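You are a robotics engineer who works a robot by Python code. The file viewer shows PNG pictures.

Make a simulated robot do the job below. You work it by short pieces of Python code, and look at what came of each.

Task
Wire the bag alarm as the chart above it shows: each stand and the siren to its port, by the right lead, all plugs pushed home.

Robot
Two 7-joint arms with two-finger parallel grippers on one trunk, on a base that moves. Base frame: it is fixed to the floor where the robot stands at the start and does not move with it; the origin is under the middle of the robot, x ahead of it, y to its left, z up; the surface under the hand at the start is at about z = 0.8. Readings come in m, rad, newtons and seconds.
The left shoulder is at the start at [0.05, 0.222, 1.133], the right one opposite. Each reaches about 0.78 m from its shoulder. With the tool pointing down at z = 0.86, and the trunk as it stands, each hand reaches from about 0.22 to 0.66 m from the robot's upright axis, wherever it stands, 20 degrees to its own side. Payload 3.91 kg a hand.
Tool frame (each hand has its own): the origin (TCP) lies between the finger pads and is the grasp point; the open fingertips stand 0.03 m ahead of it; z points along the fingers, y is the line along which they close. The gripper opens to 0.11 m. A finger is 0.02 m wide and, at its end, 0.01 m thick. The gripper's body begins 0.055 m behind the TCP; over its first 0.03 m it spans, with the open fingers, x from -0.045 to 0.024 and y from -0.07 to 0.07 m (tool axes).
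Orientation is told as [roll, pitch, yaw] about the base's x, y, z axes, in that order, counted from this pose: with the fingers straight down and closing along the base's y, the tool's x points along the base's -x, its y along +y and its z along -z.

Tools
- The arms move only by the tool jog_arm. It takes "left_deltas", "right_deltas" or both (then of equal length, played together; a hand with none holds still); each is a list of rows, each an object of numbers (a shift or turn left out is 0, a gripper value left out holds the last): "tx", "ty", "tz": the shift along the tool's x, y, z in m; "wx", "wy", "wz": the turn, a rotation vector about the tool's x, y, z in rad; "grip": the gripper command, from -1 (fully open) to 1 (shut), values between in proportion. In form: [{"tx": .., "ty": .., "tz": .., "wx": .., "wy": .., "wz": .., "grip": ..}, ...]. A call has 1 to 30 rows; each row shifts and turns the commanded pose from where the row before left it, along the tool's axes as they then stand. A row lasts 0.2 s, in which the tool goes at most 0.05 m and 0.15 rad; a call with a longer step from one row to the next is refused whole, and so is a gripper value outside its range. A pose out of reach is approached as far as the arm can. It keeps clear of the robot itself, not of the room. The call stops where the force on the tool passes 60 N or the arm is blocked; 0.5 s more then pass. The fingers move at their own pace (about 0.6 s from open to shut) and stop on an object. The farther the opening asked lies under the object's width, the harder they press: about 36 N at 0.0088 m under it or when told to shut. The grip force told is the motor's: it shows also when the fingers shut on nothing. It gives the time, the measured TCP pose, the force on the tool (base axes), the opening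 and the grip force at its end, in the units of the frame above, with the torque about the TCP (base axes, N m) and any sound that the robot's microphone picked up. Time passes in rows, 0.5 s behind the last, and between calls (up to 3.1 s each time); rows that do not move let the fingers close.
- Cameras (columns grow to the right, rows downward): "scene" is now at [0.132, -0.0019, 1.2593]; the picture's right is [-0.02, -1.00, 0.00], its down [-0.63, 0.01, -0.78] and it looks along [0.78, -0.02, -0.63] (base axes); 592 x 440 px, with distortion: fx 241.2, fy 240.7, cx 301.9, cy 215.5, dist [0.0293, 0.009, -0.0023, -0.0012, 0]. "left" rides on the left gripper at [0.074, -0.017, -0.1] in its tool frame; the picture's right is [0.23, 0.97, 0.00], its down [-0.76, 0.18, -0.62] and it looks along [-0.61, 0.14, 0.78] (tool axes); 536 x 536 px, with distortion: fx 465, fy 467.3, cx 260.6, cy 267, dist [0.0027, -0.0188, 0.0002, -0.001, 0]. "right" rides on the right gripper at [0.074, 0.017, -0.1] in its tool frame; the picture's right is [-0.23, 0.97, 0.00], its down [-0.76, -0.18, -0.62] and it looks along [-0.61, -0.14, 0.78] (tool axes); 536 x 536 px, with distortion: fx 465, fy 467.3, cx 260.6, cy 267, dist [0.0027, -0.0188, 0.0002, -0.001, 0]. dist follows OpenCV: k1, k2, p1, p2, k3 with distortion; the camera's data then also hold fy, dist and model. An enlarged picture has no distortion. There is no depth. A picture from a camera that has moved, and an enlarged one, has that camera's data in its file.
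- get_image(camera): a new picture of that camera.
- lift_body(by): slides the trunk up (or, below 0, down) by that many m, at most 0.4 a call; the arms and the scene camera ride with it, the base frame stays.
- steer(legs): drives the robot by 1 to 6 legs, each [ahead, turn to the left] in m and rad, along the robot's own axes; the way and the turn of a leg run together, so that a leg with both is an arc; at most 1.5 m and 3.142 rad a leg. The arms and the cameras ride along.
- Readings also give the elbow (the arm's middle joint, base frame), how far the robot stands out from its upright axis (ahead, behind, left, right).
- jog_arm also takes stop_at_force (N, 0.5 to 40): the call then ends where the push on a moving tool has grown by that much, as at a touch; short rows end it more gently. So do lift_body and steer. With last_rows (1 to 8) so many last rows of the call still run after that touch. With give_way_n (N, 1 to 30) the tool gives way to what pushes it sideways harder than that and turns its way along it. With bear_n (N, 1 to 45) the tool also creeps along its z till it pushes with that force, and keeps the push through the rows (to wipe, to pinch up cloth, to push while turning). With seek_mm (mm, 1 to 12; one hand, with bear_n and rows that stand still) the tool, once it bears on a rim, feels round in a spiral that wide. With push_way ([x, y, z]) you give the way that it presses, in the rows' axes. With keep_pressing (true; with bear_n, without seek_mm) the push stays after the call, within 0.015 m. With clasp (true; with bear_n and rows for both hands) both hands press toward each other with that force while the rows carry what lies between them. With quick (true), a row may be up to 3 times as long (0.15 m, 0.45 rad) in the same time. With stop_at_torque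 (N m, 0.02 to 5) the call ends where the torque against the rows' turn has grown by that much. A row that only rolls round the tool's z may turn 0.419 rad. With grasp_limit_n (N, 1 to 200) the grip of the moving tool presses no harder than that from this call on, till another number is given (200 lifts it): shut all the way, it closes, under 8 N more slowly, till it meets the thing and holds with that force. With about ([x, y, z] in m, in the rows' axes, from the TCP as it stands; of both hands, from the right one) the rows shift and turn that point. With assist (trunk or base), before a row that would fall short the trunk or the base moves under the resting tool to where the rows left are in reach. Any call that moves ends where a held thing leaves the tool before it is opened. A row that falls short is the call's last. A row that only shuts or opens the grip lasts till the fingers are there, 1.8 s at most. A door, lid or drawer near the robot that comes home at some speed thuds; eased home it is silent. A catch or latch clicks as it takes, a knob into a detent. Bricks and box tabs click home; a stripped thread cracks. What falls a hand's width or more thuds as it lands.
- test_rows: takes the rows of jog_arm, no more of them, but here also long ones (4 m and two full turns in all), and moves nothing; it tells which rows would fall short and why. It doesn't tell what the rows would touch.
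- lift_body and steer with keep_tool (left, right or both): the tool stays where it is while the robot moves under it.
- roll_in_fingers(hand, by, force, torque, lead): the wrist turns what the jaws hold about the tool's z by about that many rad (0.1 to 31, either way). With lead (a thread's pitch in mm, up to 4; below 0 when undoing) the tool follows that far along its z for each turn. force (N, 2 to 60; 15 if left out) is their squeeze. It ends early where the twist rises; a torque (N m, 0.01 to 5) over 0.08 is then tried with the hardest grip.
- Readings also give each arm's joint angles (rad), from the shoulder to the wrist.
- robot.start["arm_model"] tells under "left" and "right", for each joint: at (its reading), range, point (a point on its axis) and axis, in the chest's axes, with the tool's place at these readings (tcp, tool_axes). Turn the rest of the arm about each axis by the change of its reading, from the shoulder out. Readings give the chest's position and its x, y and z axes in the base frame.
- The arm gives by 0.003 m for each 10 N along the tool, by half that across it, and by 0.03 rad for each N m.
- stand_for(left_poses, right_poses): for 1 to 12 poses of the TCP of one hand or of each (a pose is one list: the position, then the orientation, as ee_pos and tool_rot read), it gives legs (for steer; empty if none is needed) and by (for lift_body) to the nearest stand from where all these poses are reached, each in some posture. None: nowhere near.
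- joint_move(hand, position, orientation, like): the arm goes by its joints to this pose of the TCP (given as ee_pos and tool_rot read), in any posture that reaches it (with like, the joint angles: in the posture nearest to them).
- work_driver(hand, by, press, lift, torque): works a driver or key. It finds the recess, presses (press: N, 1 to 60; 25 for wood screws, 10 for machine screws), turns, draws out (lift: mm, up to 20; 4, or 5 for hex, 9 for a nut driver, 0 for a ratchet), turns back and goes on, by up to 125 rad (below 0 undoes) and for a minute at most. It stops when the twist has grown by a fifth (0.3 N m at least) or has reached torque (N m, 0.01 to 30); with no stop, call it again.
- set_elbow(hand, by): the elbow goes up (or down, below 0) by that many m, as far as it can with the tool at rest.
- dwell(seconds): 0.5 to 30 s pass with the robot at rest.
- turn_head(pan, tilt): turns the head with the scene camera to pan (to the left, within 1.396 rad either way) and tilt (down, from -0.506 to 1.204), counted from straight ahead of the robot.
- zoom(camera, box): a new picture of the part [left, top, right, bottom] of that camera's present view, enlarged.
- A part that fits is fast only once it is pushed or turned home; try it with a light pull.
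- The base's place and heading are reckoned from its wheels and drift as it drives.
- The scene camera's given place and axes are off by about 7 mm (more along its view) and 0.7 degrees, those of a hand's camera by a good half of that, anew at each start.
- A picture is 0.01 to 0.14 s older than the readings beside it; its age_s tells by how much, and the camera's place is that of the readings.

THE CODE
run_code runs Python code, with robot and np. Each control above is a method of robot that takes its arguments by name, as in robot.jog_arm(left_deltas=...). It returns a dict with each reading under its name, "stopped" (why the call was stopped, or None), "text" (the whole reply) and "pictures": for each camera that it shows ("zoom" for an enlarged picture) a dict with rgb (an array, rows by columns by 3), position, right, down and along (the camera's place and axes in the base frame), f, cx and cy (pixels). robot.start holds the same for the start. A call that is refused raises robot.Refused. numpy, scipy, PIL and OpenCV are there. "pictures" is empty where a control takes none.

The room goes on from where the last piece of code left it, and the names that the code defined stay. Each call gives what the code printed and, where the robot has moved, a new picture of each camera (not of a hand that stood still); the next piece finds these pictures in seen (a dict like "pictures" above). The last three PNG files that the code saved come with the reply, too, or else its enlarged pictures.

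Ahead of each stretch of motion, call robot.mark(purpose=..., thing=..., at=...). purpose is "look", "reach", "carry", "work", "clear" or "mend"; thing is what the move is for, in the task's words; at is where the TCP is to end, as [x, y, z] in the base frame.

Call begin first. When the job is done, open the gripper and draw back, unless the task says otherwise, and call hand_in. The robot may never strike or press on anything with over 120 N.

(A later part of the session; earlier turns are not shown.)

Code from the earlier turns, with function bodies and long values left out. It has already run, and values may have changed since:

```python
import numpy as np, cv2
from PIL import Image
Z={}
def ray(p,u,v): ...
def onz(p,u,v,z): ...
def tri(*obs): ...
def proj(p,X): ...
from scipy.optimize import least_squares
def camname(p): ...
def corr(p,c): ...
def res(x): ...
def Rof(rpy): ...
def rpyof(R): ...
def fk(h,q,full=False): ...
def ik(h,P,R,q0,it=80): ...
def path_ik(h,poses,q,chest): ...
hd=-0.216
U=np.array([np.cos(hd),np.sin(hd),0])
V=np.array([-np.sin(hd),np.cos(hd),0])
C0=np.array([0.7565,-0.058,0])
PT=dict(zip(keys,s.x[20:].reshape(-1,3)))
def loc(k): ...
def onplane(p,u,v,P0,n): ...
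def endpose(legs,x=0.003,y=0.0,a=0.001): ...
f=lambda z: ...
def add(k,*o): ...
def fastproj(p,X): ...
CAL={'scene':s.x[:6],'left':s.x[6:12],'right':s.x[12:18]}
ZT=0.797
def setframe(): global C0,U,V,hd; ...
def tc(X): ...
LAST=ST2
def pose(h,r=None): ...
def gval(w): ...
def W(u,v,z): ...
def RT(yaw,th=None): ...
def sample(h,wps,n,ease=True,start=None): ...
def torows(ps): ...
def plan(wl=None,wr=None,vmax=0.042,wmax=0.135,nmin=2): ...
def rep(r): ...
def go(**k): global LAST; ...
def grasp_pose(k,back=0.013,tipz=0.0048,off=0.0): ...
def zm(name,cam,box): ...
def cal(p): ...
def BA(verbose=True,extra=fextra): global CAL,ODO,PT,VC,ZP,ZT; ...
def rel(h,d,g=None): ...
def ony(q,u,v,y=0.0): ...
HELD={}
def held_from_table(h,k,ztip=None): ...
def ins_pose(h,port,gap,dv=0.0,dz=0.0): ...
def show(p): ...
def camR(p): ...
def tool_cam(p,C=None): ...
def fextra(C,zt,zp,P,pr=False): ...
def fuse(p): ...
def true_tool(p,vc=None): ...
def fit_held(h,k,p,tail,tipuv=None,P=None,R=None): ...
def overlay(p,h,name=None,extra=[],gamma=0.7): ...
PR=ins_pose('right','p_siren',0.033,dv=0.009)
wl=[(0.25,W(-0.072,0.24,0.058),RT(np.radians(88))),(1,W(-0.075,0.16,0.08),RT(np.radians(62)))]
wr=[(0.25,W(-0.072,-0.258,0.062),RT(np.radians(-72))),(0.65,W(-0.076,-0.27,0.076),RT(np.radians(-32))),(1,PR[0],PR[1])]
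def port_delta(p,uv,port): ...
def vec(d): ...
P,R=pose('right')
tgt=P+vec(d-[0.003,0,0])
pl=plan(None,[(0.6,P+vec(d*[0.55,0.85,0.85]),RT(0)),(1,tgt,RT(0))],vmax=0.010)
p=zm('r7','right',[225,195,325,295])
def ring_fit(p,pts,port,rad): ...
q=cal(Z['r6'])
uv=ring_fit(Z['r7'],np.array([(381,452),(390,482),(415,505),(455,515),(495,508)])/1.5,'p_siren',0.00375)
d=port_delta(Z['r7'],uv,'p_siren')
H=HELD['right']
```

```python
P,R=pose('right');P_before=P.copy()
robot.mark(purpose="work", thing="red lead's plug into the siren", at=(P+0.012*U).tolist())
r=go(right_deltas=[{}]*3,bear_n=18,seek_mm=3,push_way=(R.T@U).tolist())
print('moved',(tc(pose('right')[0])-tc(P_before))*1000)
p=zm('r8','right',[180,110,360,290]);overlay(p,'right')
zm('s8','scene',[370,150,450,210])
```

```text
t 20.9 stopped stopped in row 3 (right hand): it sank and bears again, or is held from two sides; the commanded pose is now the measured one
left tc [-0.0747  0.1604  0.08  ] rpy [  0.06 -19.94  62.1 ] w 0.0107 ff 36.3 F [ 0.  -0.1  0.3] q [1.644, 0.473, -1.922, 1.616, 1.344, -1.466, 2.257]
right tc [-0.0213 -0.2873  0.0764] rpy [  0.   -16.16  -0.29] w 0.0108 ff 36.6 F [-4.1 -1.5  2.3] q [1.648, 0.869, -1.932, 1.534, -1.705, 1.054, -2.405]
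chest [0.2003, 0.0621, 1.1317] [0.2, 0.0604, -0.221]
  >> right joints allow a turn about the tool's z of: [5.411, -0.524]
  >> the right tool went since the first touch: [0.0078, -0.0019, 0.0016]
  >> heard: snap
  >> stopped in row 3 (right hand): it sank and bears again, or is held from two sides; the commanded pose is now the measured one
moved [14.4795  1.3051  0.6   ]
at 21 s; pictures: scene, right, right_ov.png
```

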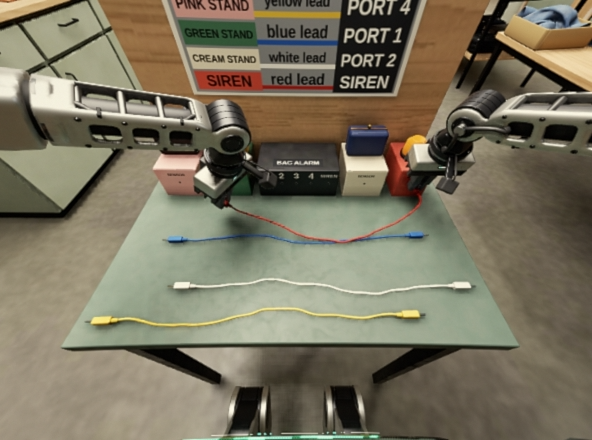

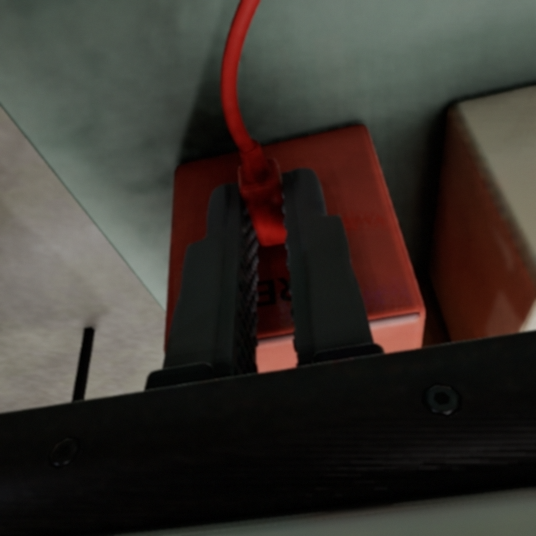

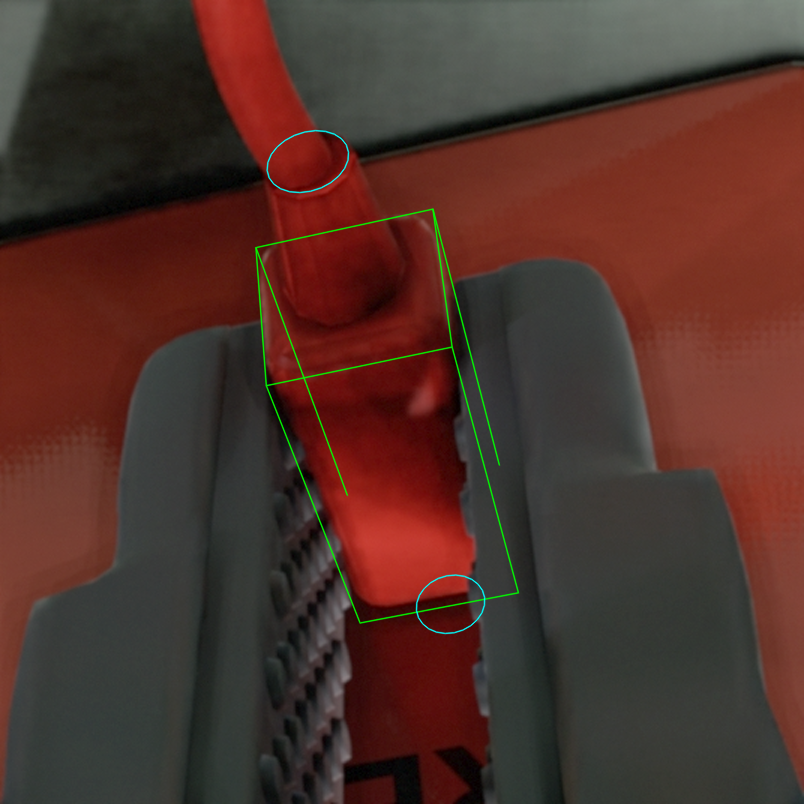

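```python
print(LAST['right_moment'],LAST['right_ft_force'])
P,R=pose('right');print('tip',tc(P+R@HELD['right']['tip']))
a=Z['s8']['rgb'].copy();q=cal(Z['s8'])
for v in(-0.2477,-0.3277):
    for z in(0,0.085):
        uv=fastproj(q,W(0,v,z));cv2.circle(a,(int(uv[0]),int(uv[1])),3,(0,255,0),-1)
Image.fromarray(a).save('s8.png')
```

```text
[-0.03, 0.05, 0.01] [-4.3, -0.5, 2.3]
tip [ 0.0101 -0.2876  0.0473]
at 21 s; pictures: s8.png
```

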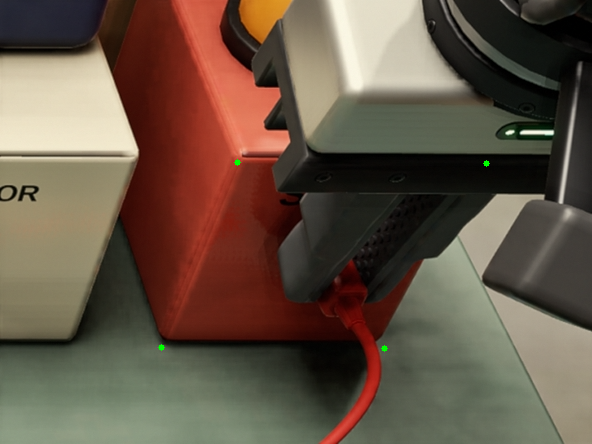

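```python
H=HELD['right'];P,R=pose('right')
back=-H['ax']*0.0004
rows=[dict(wy=-0.03,tx=float(back[0]),tz=float(back[2]))]*2+[dict(tx=float(back[0]),tz=float(back[2]))]+[{}]*3
robot.mark(purpose="work", thing="light pull on the red plug in the siren", at=(P-0.002*U).tolist())
r=go(right_deltas=rows,about=(H['tip']-0.006*H['ax']).tolist())
P,R=pose('right');print('tip',tc(P+R@HELD['right']['tip']))
p=zm('r9','right',[180,110,360,290])
```

```text
t 22.2 stopped None
left tc [-0.0745  0.1603  0.0797] rpy [  0.06 -19.94  62.1 ] w 0.0107 ff 36.1 F [ 0.4  0.8 -0.1] q [1.644, 0.473, -1.922, 1.616, 1.344, -1.466, 2.257]
right tc [-0.0221 -0.2873  0.074 ] rpy [ -0.11 -19.71  -0.06] w 0.0108 ff 36.3 F [ 0.6 -0.1  1.3] q [1.646, 0.901, -1.941, 1.595, -1.787, 1.007, -2.34]
chest [0.2006, 0.062, 1.1317] [0.1998, 0.0605, -0.221]
  >> right joints allow a turn about the tool's z of: [5.411, -0.698]
tip [ 0.011  -0.2876  0.0469]
at 22 s; pictures: scene, right, 072_zoom.png
```

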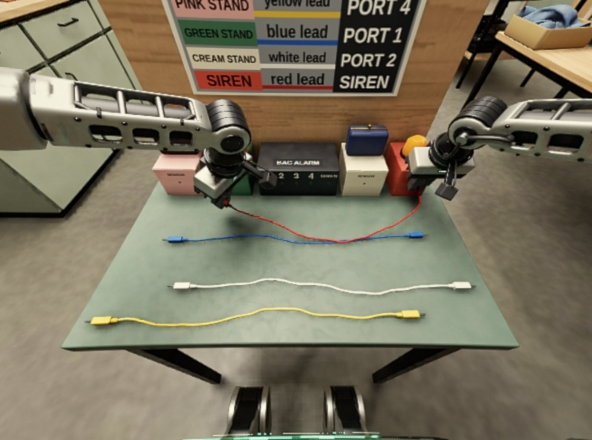

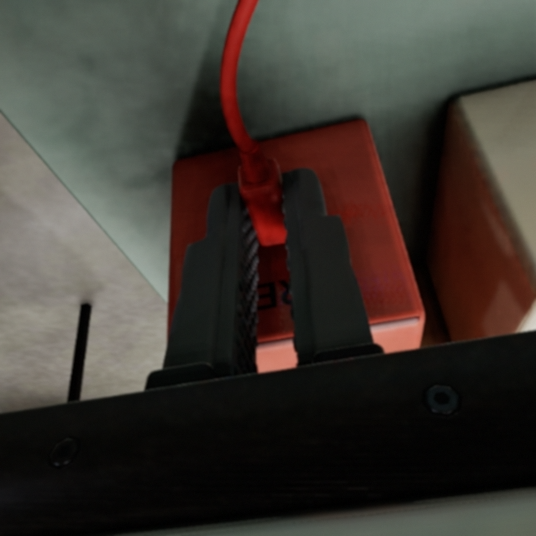

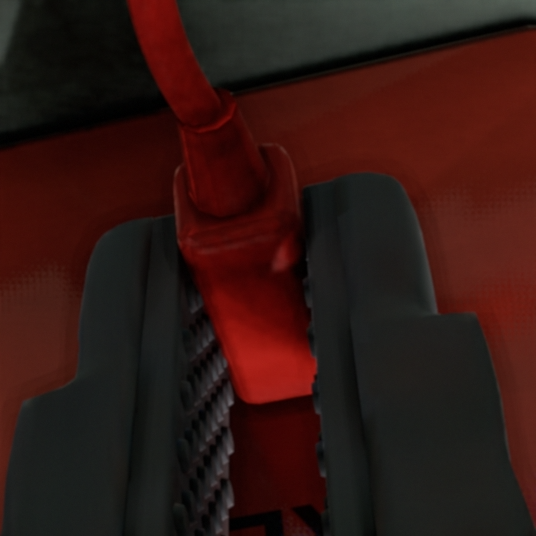

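```python
r=go(right_deltas=[rel('right',-0.0006*U)]+[{}]*3)
P,R=pose('right');print('tip',tc(P+R@HELD['right']['tip']))
a=seen['right']['rgb'];b=robot.get_image(camera='right')['pictures']['right']['rgb']
def shift(a,b,box):
    x0,y0,x1,y1=box;A=cv2.cvtColor(a[y0:y1,x0:x1],cv2.COLOR_RGB2GRAY).astype(np.float32);B=cv2.cvtColor(b[y0:y1,x0:x1],cv2.COLOR_RGB2GRAY).astype(np.float32)
    M=np.eye(2,3,dtype=np.float32);cv2.findTransformECC(A,B,M,cv2.MOTION_TRANSLATION,(3,100,1e-5));return M[:,2]
print(shift(a,b,(330,100,400,160)),shift(a,b,(370,290,440,335)))
```

```text
t 23.1 stopped None
left tc [-0.0745  0.1603  0.0796] rpy [  0.06 -19.94  62.1 ] w 0.0107 ff 35.8 F [0.1 0.  0.1] q [1.644, 0.473, -1.922, 1.616, 1.344, -1.466, 2.257]
right tc [-0.0221 -0.2873  0.0739] rpy [ -0.11 -19.88  -0.06] w 0.0108 ff 35.6 F [ 1.4 -0.3  2. ] q [1.646, 0.902, -1.941, 1.599, -1.791, 1.004, -2.337]
chest [0.2008, 0.062, 1.1317] [0.1998, 0.0605, -0.221]
  >> right joints allow a turn about the tool's z of: [5.411, -0.698]
tip [ 0.0111 -0.2876  0.0469]
[-0.1545 -0.1139] [0.0095 0.0833]
at 23 s; pictures: scene
```

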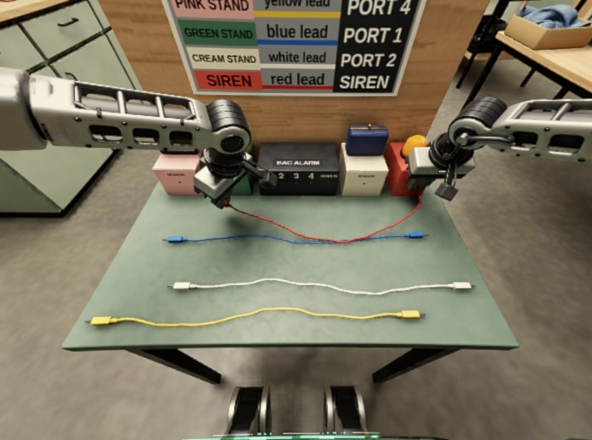

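```python
GR=grasp_pose('bR');P,R=pose('right')
robot.mark(purpose="clear", thing="red plug in the siren", at=(P+[0,0,0.035]-0.015*U).tolist())
LAST=robot.jog_arm(right_deltas=[dict(grip=gval(0.028)),dict(grip=gval(0.028))]);rep(LAST)
hov=GR[0]+[0,0,0.055]
wr=[(0.2,P-0.018*U+[0,0,0.03],RT(np.radians(-5))),(0.6,W(-0.095,-0.272,0.108),RT(np.radians(-50))),(1,hov,GR[1])]
pl=plan(None,wr,wmax=0.148);print(len(pl['right_deltas']))
robot.mark(purpose="reach", thing="blue lead's right plug", at=GR[0].tolist())
r=go(**pl)
zm('r10','right',[150,0,400,250]);zm('s10','scene',[370,165,450,225])
```

```text
t 24.0 stopped None
left tc [-0.0744  0.1602  0.0797] rpy [  0.06 -19.94  62.1 ] w 0.0107 ff 35.6 F [ 0.8 -0.8  0.1] q [1.644, 0.473, -1.922, 1.616, 1.344, -1.466, 2.257]
right tc [-0.0234 -0.2881  0.0728] rpy [ -0.11 -19.88  -0.06] w 0.0278 ff 0.1 F [-0.2 -1.   0.9] q [1.644, 0.902, -1.943, 1.599, -1.794, 1.002, -2.335]
chest [0.2007, 0.062, 1.1317] [0.1998, 0.0605, -0.221]
  >> right joints allow a turn about the tool's z of: [5.411, -0.698]
21
t 28.7 stopped None
left tc [-0.0746  0.1604  0.0797] rpy [  0.17 -19.94  62.1 ] w 0.0107 ff 35.7 F [-0.8 -0.6 -0.7] q [1.637, 0.471, -1.925, 1.611, 1.339, -1.459, 2.258]
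right tc [-0.1263 -0.2648  0.0898] rpy [ -0.34 -20.   -88.47] w 0.0278 ff 0.1 F [-1.4 -0.2  0.4] q [1.651, 0.801, -1.904, 1.817, -1.768, 1.585, -0.555]
chest [0.2003, 0.0617, 1.1361] [0.1998, 0.0605, -0.221]
  >> right joints allow a turn about the tool's z of: [3.491, -2.443]
at 29 s; pictures: scene, right, 079_zoom.png, 080_zoom.png
```

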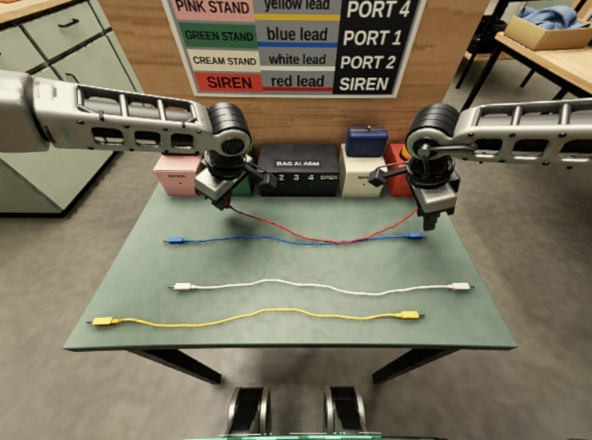

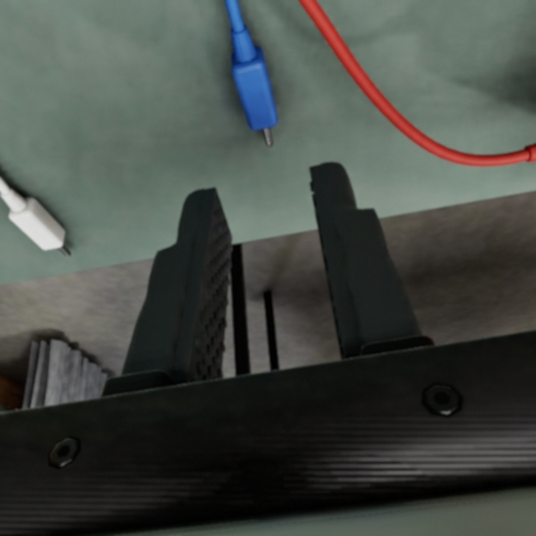

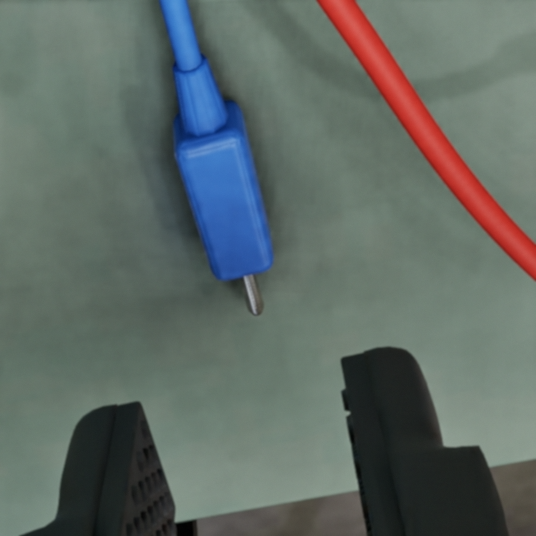

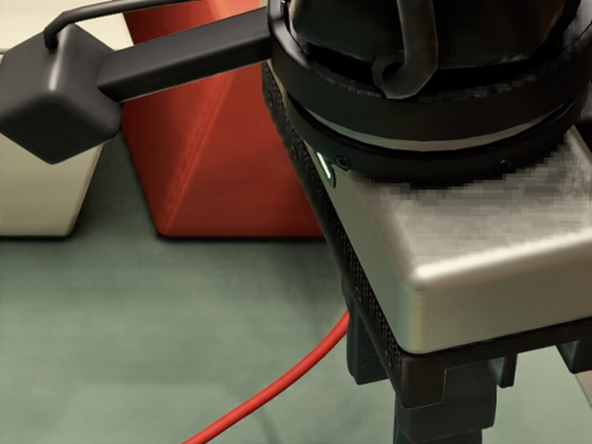

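```python
def locate(k,p,tip,tail,z=0.006):
    fuse(p);q=cal(p);a=onz(q,*tip,ZT+z);b=onz(q,*tail,ZT+z);ax=(a-b)/np.linalg.norm(a-b)
    print(k,'tip',tc(a),'tail',tc(b),'len',np.linalg.norm(a-b),'| map',tc(PT[k+'_tip']),tc(PT[k+'_tail']),'yaw',np.degrees(np.arctan2(ax@V,ax@U)))
    return a,b
a,b=locate('bR',Z['r10'],(257,314),(190,64))
# red cord by epipolar match
qs=cal(Z['s10']);qr=cal(Z['r10'])
cr=np.array([(337,0),(385,75),(430,140),(480,205),(535,262)],float)
for uv in [(345,320),(310,360),(270,392),(230,420),(190,443)]:
    o,d=ray(qs,*uv);best=None
    for z in np.arange(0,0.06,0.0005):
        X=o+d*(ZT+z-o[2])/d[2];w=fastproj(qr,X);dd=abs(w[0]-np.polyval(np.polyfit(cr[:,1],cr[:,0],2),w[1]))
        if best is None or dd<best[0]:best=(dd,X,w)
    print(tc(best[1]),best[2])
```

```text
bR tip [-0.1267 -0.3049  0.006 ] tail [-0.128  -0.2505  0.006 ] len 0.05434312899269588 | map [-0.1265 -0.3014  0.006 ] [-0.1278 -0.2477  0.0058] yaw -88.68597734812715
[-0.0783 -0.2739  0.047 ] [565.2162 294.5006]
[-0.0878 -0.2631  0.039 ] [490.7594 213.386 ]
[-0.0971 -0.2496  0.0345] [418.4098 125.916 ]
[-0.1042 -0.2369  0.0295] [353.3049  28.0991]
[-0.1094 -0.2247  0.0245] [297.0964 -80.4876]
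at 29 s; pictures: none, as the robot has not moved
```

```python
def pnp(pts,sp=0.001,sr=0.003):
    """pts: (picture, X, uv, sigma_m); all of one view. Returns the tool pose that fits"""
    p0=pts[0][0];h=p0['cam']
    for p,*_ in pts:fuse(p)
    def res(x):
        o=[]
        for p,X,uv,sg in pts:
            q=corr(p,CAL[h]+x);o+=list((fastproj(q,X)-uv)*np.linalg.norm(X-q['position'])/q['f']/sg)
        P,R=true_tool(p0,x);P0,_=true_tool(p0,np.zeros(6))
        return o+list((P-P0)/sp)+list(x[3:]/sr)
    s=least_squares(res,np.zeros(6),x_scale=0.001);P,R=true_tool(p0,s.x)
    print(h,'pnp tool',tc(P),'read',tc(pose(h,p0['st'])[0]),'rpy',np.degrees(rpyof(R)-[0,0,hd]),'res',np.round(s.fun,1));return P,R
Pt,Rt=pnp([(Z['r10'],PT['bR_tip'],(257,314),0.0004),(Z['r10'],PT['bR_tail'],(190,64),0.0003)])
GR=grasp_pose('bR',tipz=0.005);P,R=pose('right');tgt=P+(GR[0]-Pt);print(tc(GR[0]),tc(tgt))
pl=plan(None,[(1,tgt,GR[1],0.026)],vmax=0.018)
robot.mark(purpose="reach", thing="blue lead's right plug", at=GR[0].tolist())
r=go(**pl)
zm('r11','right',[170,90,350,270])
```

```text
right pnp tool [-0.127  -0.2626  0.0892] read [-0.1263 -0.2648  0.0898] rpy [ -0.3239 -19.8703 -88.5067] res [ 0.1 -0.2 -0.2 -0.5  0.5  1.9 -1.3  0.5 -0.  -0.1]
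[-0.1274 -0.2641  0.0332] [-0.1267 -0.2663  0.0338]
t 30.1 stopped None
left tc [-0.0744  0.1603  0.0797] rpy [  0.06 -19.94  62.1 ] w 0.0107 ff 36.1 F [0.6 1.  0.1] q [1.639, 0.471, -1.925, 1.613, 1.339, -1.461, 2.258]
right tc [-0.1291 -0.2641  0.0337] rpy [  0.17 -19.82 -88.64] w 0.026 ff 0.1 F [-0.2  0.1  0.1] q [1.539, 0.771, -1.944, 1.765, -1.864, 1.482, -0.525]
chest [0.2005, 0.0617, 1.1356] [0.1998, 0.0605, -0.221]
  >> right joints allow a turn about the tool's z of: [3.665, -2.443]
at 30 s; pictures: scene, right, 083_zoom.png
```

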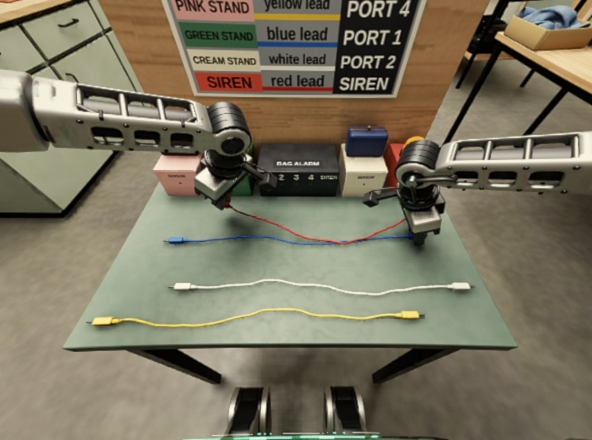

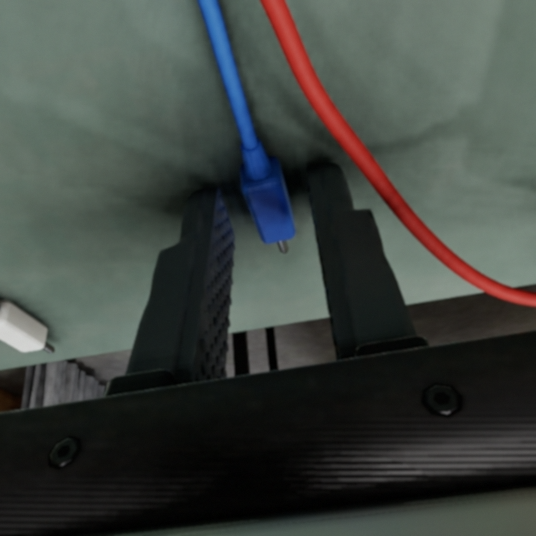

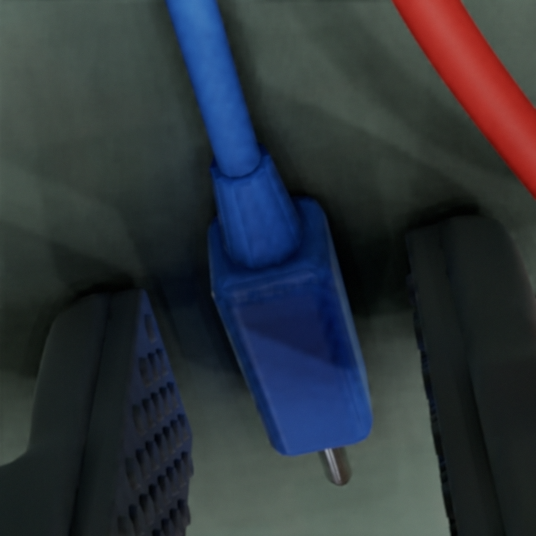

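```python
Pt,Rt=pnp([(Z['r11'],PT['bR_tip'],(338.5,480),0.0004),(Z['r11'],PT['bR_tail'],(241,163),0.0003)])
robot.mark(purpose="reach", thing="blue lead's right plug", at=pose('right')[0].tolist())
r=go(right_deltas=[dict(grip=gval(0.015)),dict(grip=1.0),dict(grip=1.0)])
zm('r12','right',[170,90,350,270])
```

```text
right pnp tool [-0.1278 -0.2635  0.0338] read [-0.1291 -0.2641  0.0337] rpy [  0.1633 -19.8591 -88.6093] res [ 0.7  0.5 -0.4 -0.6  0.8  0.8 -0.5 -0.1  0.2 -0. ]
t 31.3 stopped None
left tc [-0.0744  0.1602  0.0797] rpy [  0.06 -19.94  62.1 ] w 0.0107 ff 36.2 F [ 0.5  0.  -0.4] q [1.637, 0.471, -1.925, 1.613, 1.339, -1.461, 2.258]
right tc [-0.129  -0.2642  0.0338] rpy [  0.17 -19.82 -88.64] w 0.0109 ff 36.5 F [ 0.1  0.4 -0.5] q [1.539, 0.771, -1.944, 1.765, -1.864, 1.482, -0.525]
chest [0.2005, 0.0617, 1.1356] [0.1998, 0.0605, -0.221]
  >> right joints allow a turn about the tool's z of: [3.665, -2.443]
at 31 s; pictures: scene, right, 086_zoom.png
```

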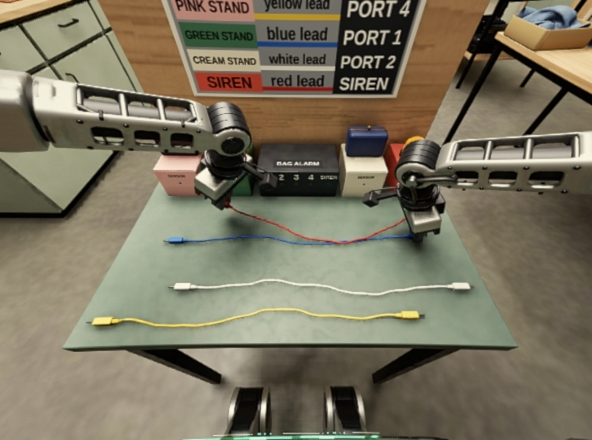

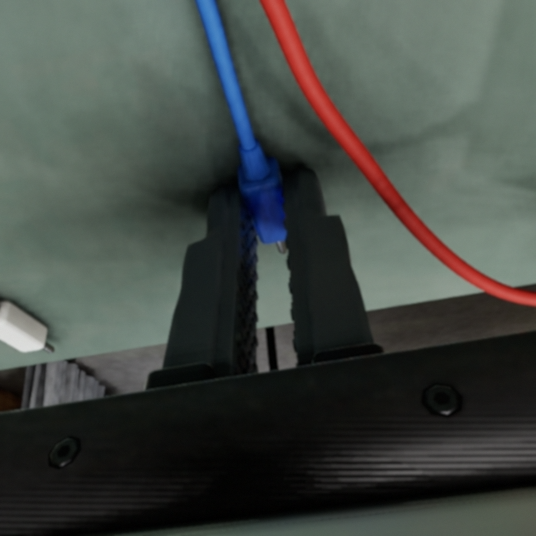

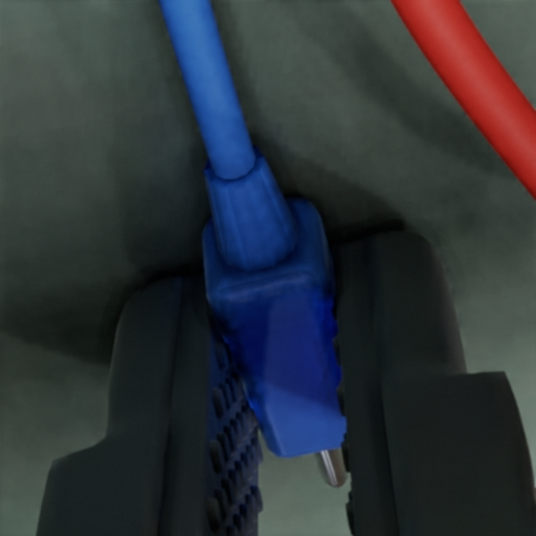

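```python
fit_held('right','bR',Z['r12'],(235,167),(335,482),P=Pt,R=Rt)
PLp=ins_pose('left','pS',0.033,dv=-0.0105)
wl=[(0.35,W(-0.078,0.145,0.09),RT(np.radians(52))),(0.75,W(-0.080,-0.02,0.088),RT(np.radians(17))),(1,PLp[0],PLp[1])]
wr=[(0.15,W(-0.155,-0.255,0.052),RT(np.radians(-89))),(0.5,W(-0.25,-0.225,0.105),RT(np.radians(-86))),(1,W(-0.27,-0.21,0.125),RT(np.radians(-78)))]
pl=plan(wl,wr,vmax=0.04);print(len(pl['left_deltas']),robot.test_rows(**pl)['text'])
robot.mark(purpose="carry", thing="red lead's plug to the SIREN port", at=PLp[0].tolist())
r=go(**pl)
zm('l13','left',[170,110,400,340])
```

```text
right prior [-0.0262  0.0003  0.039 ] fit [-0.0265 -0.0002  0.0386] [-0.   0.   0.4 -0.3 -0.2 -0.5 -0.4]
17 every row is in reach
t 35.2 stopped None
left tc [-0.0665 -0.0883  0.0752] rpy [ -0.06 -20.05  -0.18] w 0.0107 ff 36.5 F [ 0.2  0.8 -1.2] q [1.555, -0.082, -1.847, 1.255, 1.283, -1.234, 1.426]
right tc [-0.2686 -0.2116  0.125 ] rpy [  0.06 -20.28 -78.27] w 0.0109 ff 36.2 F [0.4 0.2 1. ] q [1.726, 0.822, -1.88, 2.414, -1.712, 1.709, -0.183]
chest [0.2006, 0.0617, 1.136] [0.1998, 0.0605, -0.221]
  >> left joints allow a turn about the tool's z of: [4.363, -2.094]
  >> right joints allow a turn about the tool's z of: [3.142, -2.793]
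at 35 s; pictures: scene, right, left, 090_zoom.png
```

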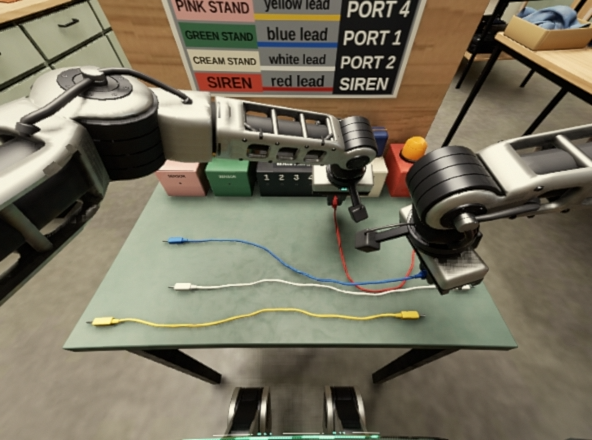

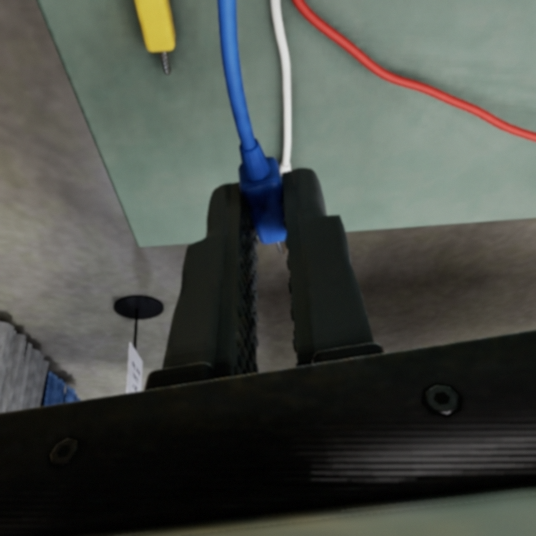

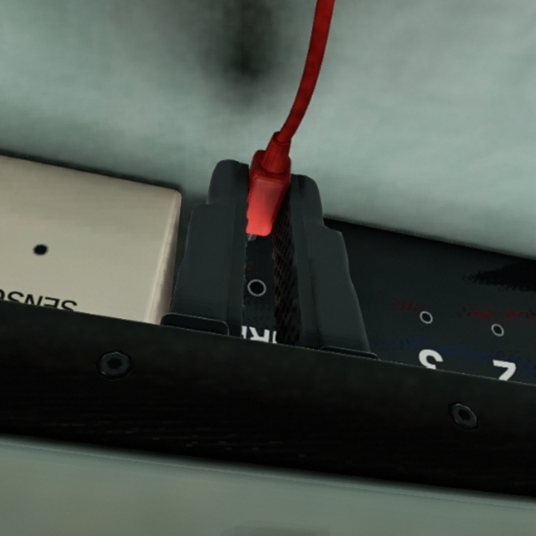

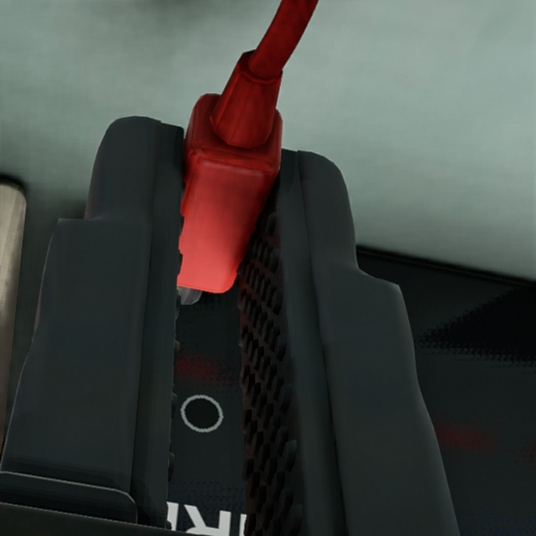

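```python
zm('l13b','left',[410,270,520,380]);zm('l13c','left',[0,200,100,300]);zm('s13','scene',[310,230,450,335])
```

```text
at 35 s; pictures: 092_zoom.png, 093_zoom.png, 094_zoom.png
```

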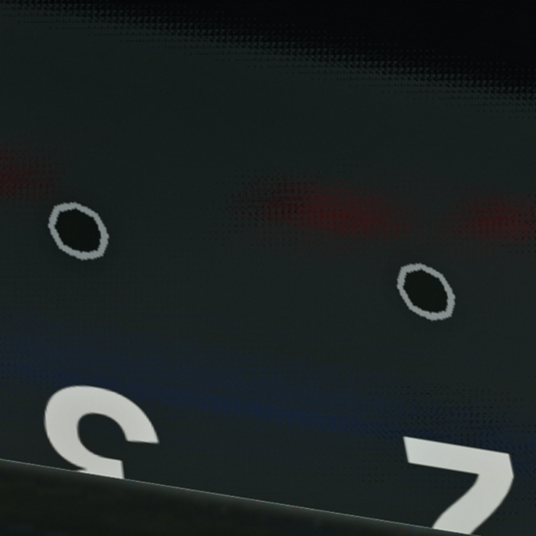

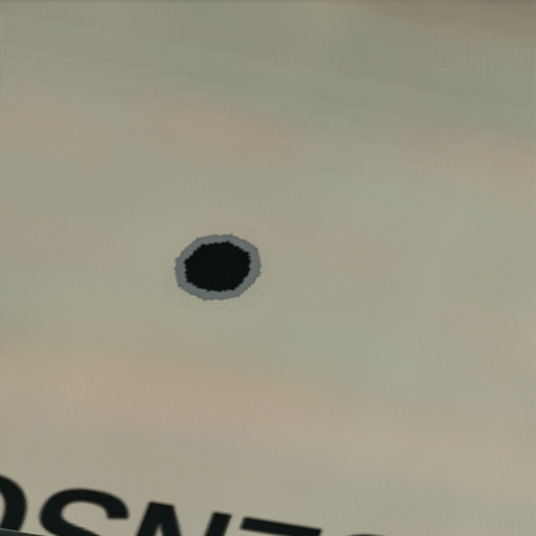

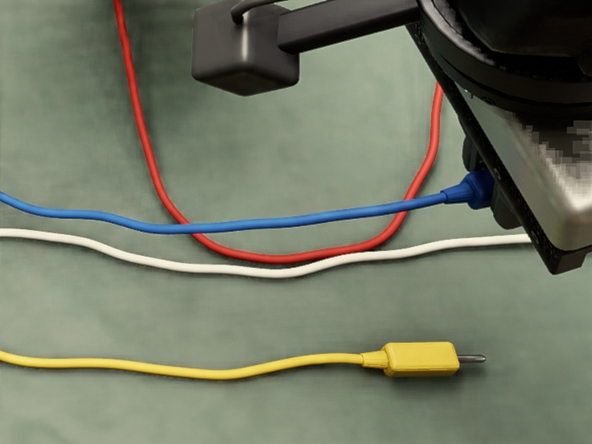

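```python
q=tool_cam(Z['l13']);H=HELD['left'];print('tail pred',fastproj(q,H['tip']-H['L']*H['ax']),'seen (263,66)')
d0=port_delta(Z['l13'],(201.5,413.7),'pS')
Pt,Rt=pnp([(Z['l13'],PT['pS'],(201.5,413.7),0.0001),(Z['l13b'],PT['p3'],(78.5,231),0.0002),(Z['l13b'],PT['p2'],(426,292),0.0002),(Z['l13c'],PT['p_cream'],(218,267),0.0002)])
d=tc(PT['pS'])-tc(Pt+Rt@H['tip']);print('pnp delta',d*1000)
P,R=pose('left');tgt=P+vec(d-[0.003,0,0])
pl=plan([(0.6,P+vec(d*[0.55,0.85,0.85]),RT(0)),(1,tgt,RT(0))],None,vmax=0.010)
robot.mark(purpose="carry", thing="red lead's plug to the SIREN port", at=tgt.tolist())
r=go(**pl)
p=zm('l14','left',[205,190,305,290]);zm('l14b','left',[420,230,530,340]);zm('l14c','left',[0,150,100,250])
```

```text
tail pred [261.7715  64.2334] seen (263,66)
left seen port - map [-0.     -0.718   1.8076] | port - tip (u,v,z) mm [33.6386 10.1184  0.956 ]
left pnp tool [-0.0688 -0.0879  0.0749] read [-0.0665 -0.0883  0.0752] rpy [ -0.2638 -20.0063  -0.2999] res [ 0.8 -0.3 -0.   0.2 -0.3 -0.1 -1.   0.2 -2.   0.9 -0.4  0.4 -0.6 -0.2]
pnp delta [35.8572 10.4949 -0.3925]
t 36.7 stopped None
left tc [-0.0349 -0.079   0.072 ] rpy [ -0.11 -20.05   0.28] w 0.0107 ff 36.0 F [ 0.2  0.8 -0.1] q [1.529, -0.094, -1.827, 1.112, 1.299, -1.211, 1.302]
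right tc [-0.2686 -0.2117  0.1249] rpy [  0.06 -20.28 -78.27] w 0.0109 ff 35.8 F [ 0.1 -0.2 -0.1] q [1.726, 0.822, -1.88, 2.414, -1.71, 1.709, -0.183]
chest [0.2005, 0.0617, 1.136] [0.1998, 0.0605, -0.221]
  >> left joints allow a turn about the tool's z of: [4.189, -1.745]
at 37 s; pictures: scene, left, 096_zoom.png, 097_zoom.png, 098_zoom.png
```

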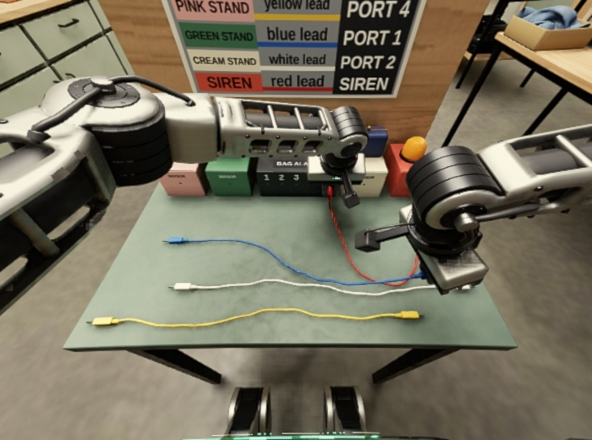

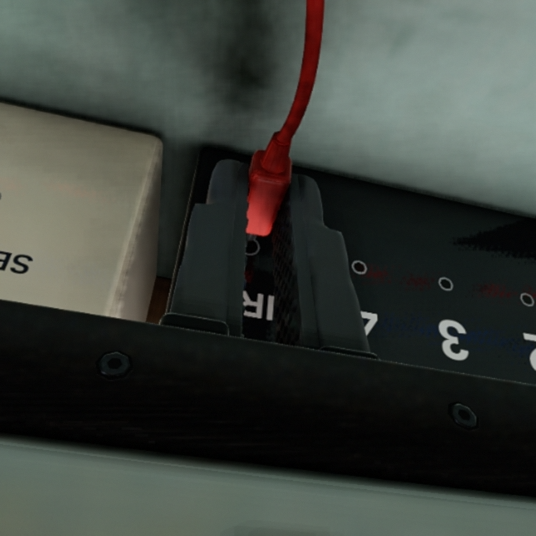

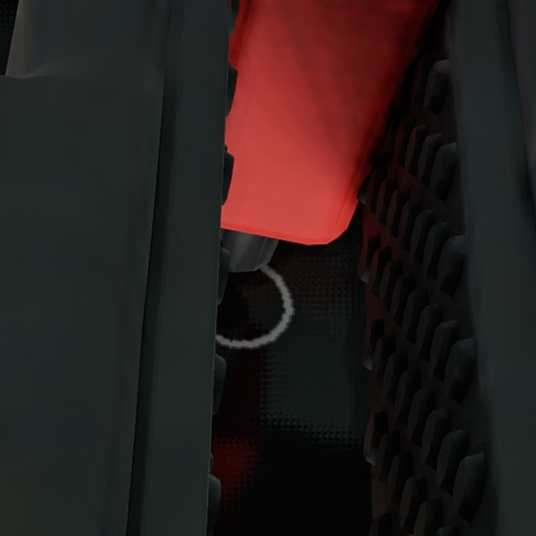

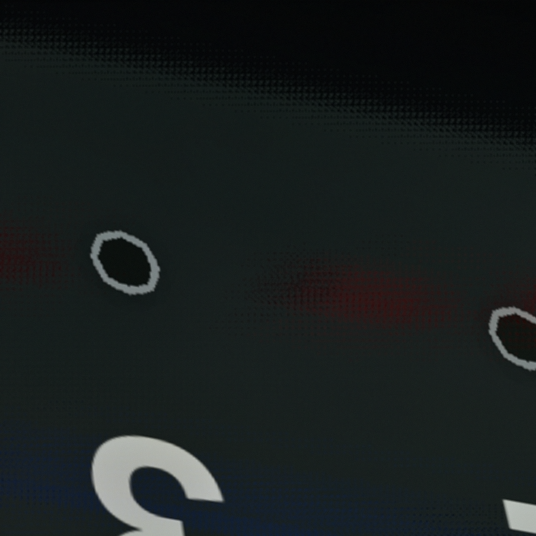

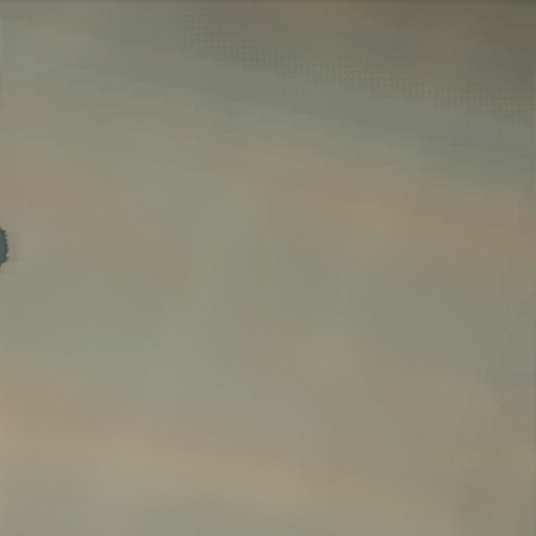

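```python
uv=ring_fit(Z['l14'],[(272,267),(289,290),(294,312),(280,336),(245,349),(220,345)],'pS',0.00385)
d0=port_delta(Z['l14'],uv,'pS')
Pt,Rt=pnp([(Z['l14'],PT['pS'],uv,0.0001),(Z['l14b'],PT['p3'],(125.5,262.5),0.0001),(Z['l14b'],PT['p2'],(522.5,339),0.0003),(Z['l14c'],PT['p_cream'],(-42,245),0.0004)])
d=tc(PT['pS'])-tc(Pt+Rt@HELD['left']['tip']);print('pnp delta',d*1000)
H=HELD['left'];overlay(Z['l14'],'left',extra=[(H['tip']+d[0]*H['ax'],0.00385)])
```

```text
ring resid mm [ 0.0587 -0.0423  0.0598 -0.0452 -0.0063  0.0643]
left seen port - map [-0.     -0.8523  1.0964] | port - tip (u,v,z) mm [1.9835 1.0617 2.2398]
left pnp tool [-0.0361 -0.079   0.073 ] read [-0.0349 -0.079   0.072 ] rpy [ -0.2353 -20.0327   0.2366] res [ 0.3 -0.5  0.1  0.3 -0.5 -0.2 -0.7  0.8 -0.9  0.9 -0.3  0.2 -0.3 -0.2]
pnp delta [3.0817 1.2388 1.4203]
at 37 s; pictures: left_ov.png
```

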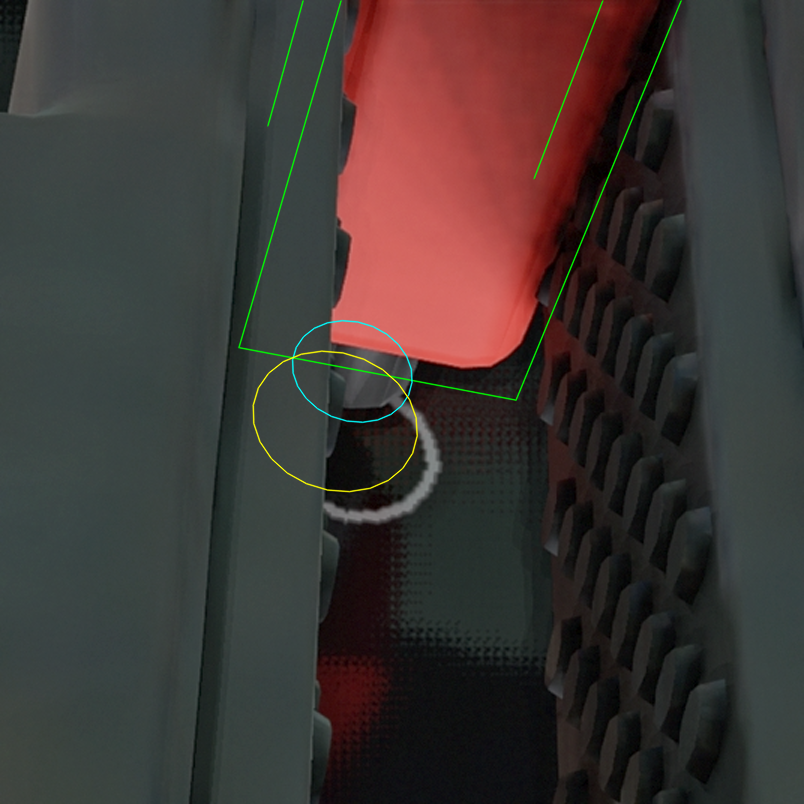

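```python
def push(h,d,thing,force=12,extra=0.008):
    H=HELD[h];P,R=pose(h);robot.mark(purpose="work", thing=thing, at=(P+vec(d)+H['pin']*U).tolist())
    rows=[rel(h,vec([0.0005,d[1],d[2]]))];rest=d[0]-0.0005+H['pin']+extra
    n=int(np.ceil(rest/0.0018));rows+=[rel(h,U*rest/n)]*n
    r=go(**{h+'_deltas':rows},stop_at_force=force)
    P2,R2=pose(h);print('tip',tc(P2+R2@H['tip']),'tip moved mm',(tc(P2+R2@H['tip'])-tc(P+R@H['tip']))*1000,'expected',(d[0]+H['pin'])*1000,'moment',r[h+'_moment'])
push('left',d,"red lead's plug into the SIREN port")
p=zm('l15','left',[170,110,350,290])
```

```text
t 39.1 stopped stopped in row 10 (left hand): the force on the tool changed by as much as was asked; the commanded pose now lies on the row's line, as far along as the tool got
left tc [-0.025  -0.0769  0.0749] rpy [ -0.06 -19.82  -0.06] w 0.0107 ff 36.4 F [ 2.6 -1.4  1. ] q [1.522, -0.103, -1.813, 1.058, 1.307, -1.211, 1.25]
right tc [-0.2685 -0.2119  0.1249] rpy [  0.06 -20.28 -78.27] w 0.0109 ff 35.9 F [ 0.8  1.  -0.2] q [1.726, 0.822, -1.88, 2.414, -1.71, 1.709, -0.183]
chest [0.2007, 0.0615, 1.136] [0.2, 0.0604, -0.221]
  >> left joints allow a turn about the tool's z of: [4.189, -1.745]
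  >> stopped in row 10 (left hand): the force on the tool changed by as much as was asked; the commanded pose now lies on the row's line, as far along as the tool got
tip [ 0.0078 -0.0768  0.048 ] tip moved mm [9.7777 1.926  2.7686] expected 12.581653492116496 moment [-0.1, -0.1, -0.09]
at 39 s; pictures: scene, left, 101_zoom.png
```

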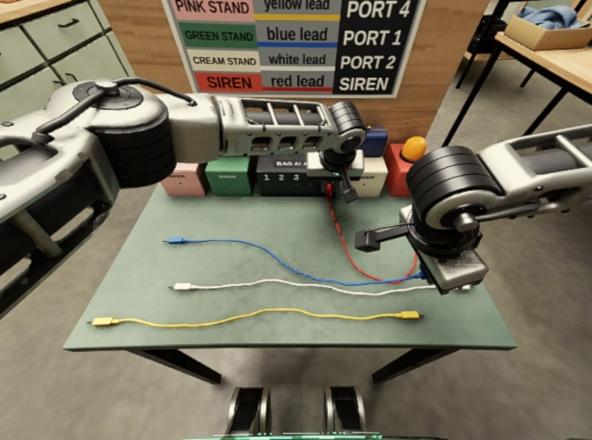

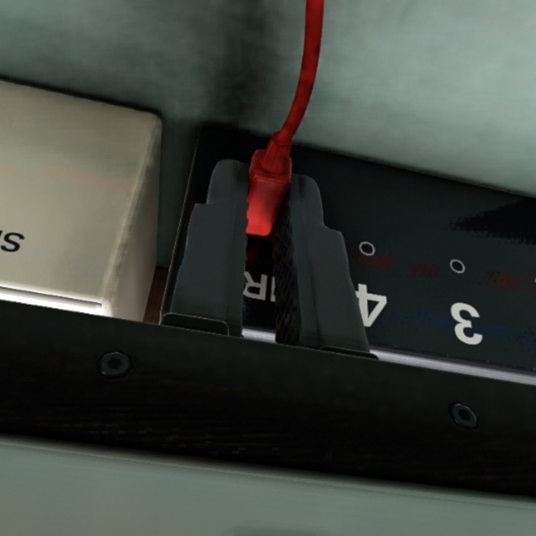

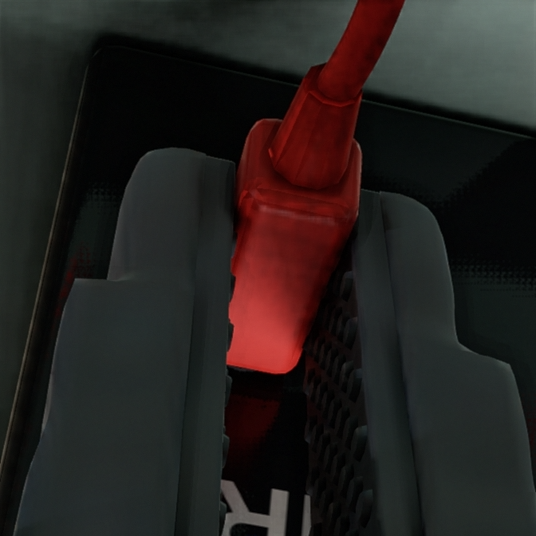

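```python
P,R=pose('left');H=HELD['left']
robot.mark(purpose="work", thing="red lead's plug into the SIREN port", at=(P+0.003*U).tolist())
r=go(left_deltas=[rel('left',U*0.0018)]*9,stop_at_force=24)
P2,R2=pose('left');print('tip',tc(P2+R2@H['tip']),r['left_moment'])
p=zm('l16','left',[170,110,350,290]);zm('l16b','left',[350,190,480,320])
```

```text
t 41.6 stopped stopped in row 9 (left hand): the force on the tool changed by as much as was asked; the commanded pose now lies on the row's line, as far along as the tool got
left tc [-0.0223 -0.0769  0.0756] rpy [  0.29 -18.96  -0.18] w 0.0107 ff 35.9 F [-4.8  0.2  3.4] q [1.511, -0.117, -1.798, 1.014, 1.319, -1.225, 1.211]
right tc [-0.269  -0.2119  0.1252] rpy [  0.17 -20.28 -78.27] w 0.0109 ff 36.5 F [-0.1  0.4  0.1] q [1.726, 0.822, -1.88, 2.414, -1.71, 1.709, -0.183]
chest [0.2, 0.0616, 1.136] [0.2, 0.0603, -0.221]
  >> left joints allow a turn about the tool's z of: [4.189, -1.745]
  >> heard: snap
  >> stopped in row 9 (left hand): the force on the tool changed by as much as was asked; the commanded pose now lies on the row's line, as far along as the tool got
tip [ 0.0101 -0.0767  0.0483] [-0.01, 0.01, 0.02]
at 42 s; pictures: scene, 104_zoom.png, 105_zoom.png
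```

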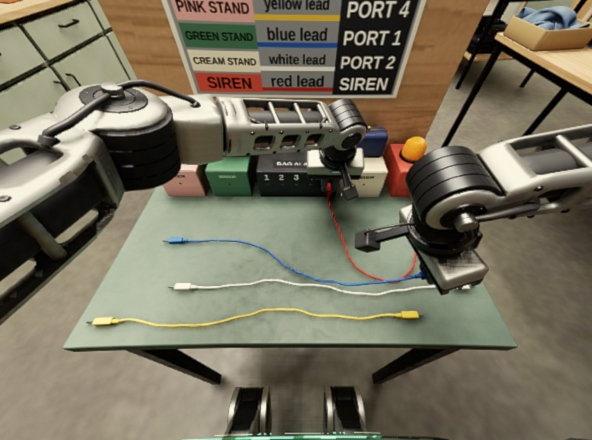

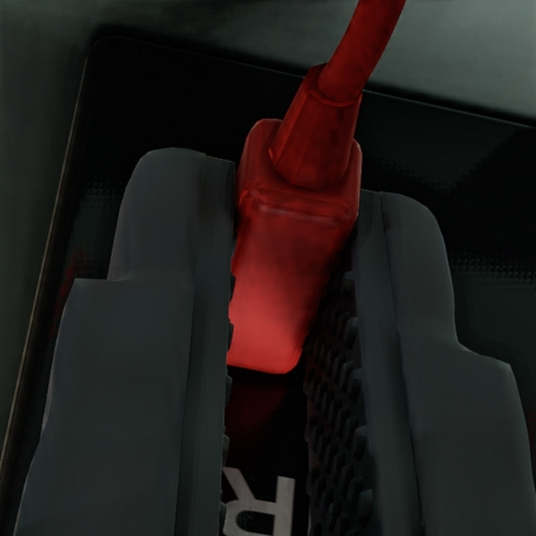

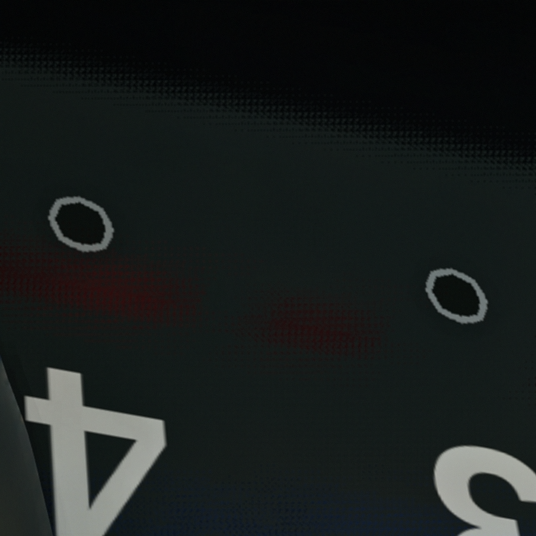

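```python
def pull(h,thing,dist=0.0026):
    H=HELD[h];P,R=pose(h);t0=tc(P+R@H['tip']);robot.mark(purpose="work", thing=thing, at=(P-0.001*U).tolist())
    r=go(**{h+'_deltas':[rel(h,-U*dist/3)]*3+[{}]*3})
    P,R=pose(h);print('tip',tc(P+R@H['tip']),'moved mm',(tc(P+R@H['tip'])-t0)*1000)
pull('left',"light pull on the red plug in the SIREN port")
```

```text
t 42.9 stopped None
left tc [-0.0228 -0.0768  0.0751] rpy [  0.06 -20.11  -0.24] w 0.0107 ff 36.2 F [ 0.4 -2.7 -0.3] q [1.515, -0.108, -1.805, 1.044, 1.3, -1.215, 1.236]
right tc [-0.2686 -0.2119  0.1249] rpy [  0.06 -20.28 -78.27] w 0.0109 ff 35.7 F [ 0.3 -0.1 -0.5] q [1.726, 0.822, -1.88, 2.414, -1.71, 1.709, -0.183]
chest [0.2005, 0.0614, 1.136] [0.1998, 0.0605, -0.221]
  >> left joints allow a turn about the tool's z of: [4.189, -1.745]
tip [ 0.0102 -0.0767  0.0484] moved mm [ 0.105  -0.0756  0.1526]
at 43 s; pictures: scene
```

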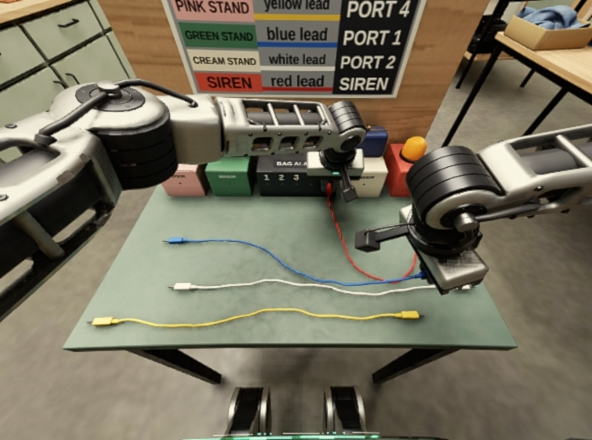

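```python
r=go(left_deltas=[rel('left',-0.0013*U-0.0006*V)]+[{}]*3)
P,R=pose('left');print('tip',tc(P+R@HELD['left']['tip']))
zm('s17','scene',[150,200,250,275])
```

```text
t 43.8 stopped None
left tc [-0.0228 -0.0768  0.0751] rpy [  0.11 -20.    -0.18] w 0.0107 ff 36.0 F [ 2.5 -1.4 -0.5] q [1.515, -0.108, -1.805, 1.044, 1.297, -1.216, 1.239]
right tc [-0.2685 -0.2118  0.1249] rpy [  0.06 -20.28 -78.27] w 0.0109 ff 35.6 F [-0.1 -0.1  0.2] q [1.726, 0.822, -1.88, 2.414, -1.71, 1.709, -0.183]
chest [0.2007, 0.0615, 1.136] [0.1998, 0.0605, -0.221]
  >> left joints allow a turn about the tool's z of: [4.189, -1.745]
tip [ 0.0101 -0.0767  0.0483]
at 44 s; pictures: scene, 110_zoom.png
```

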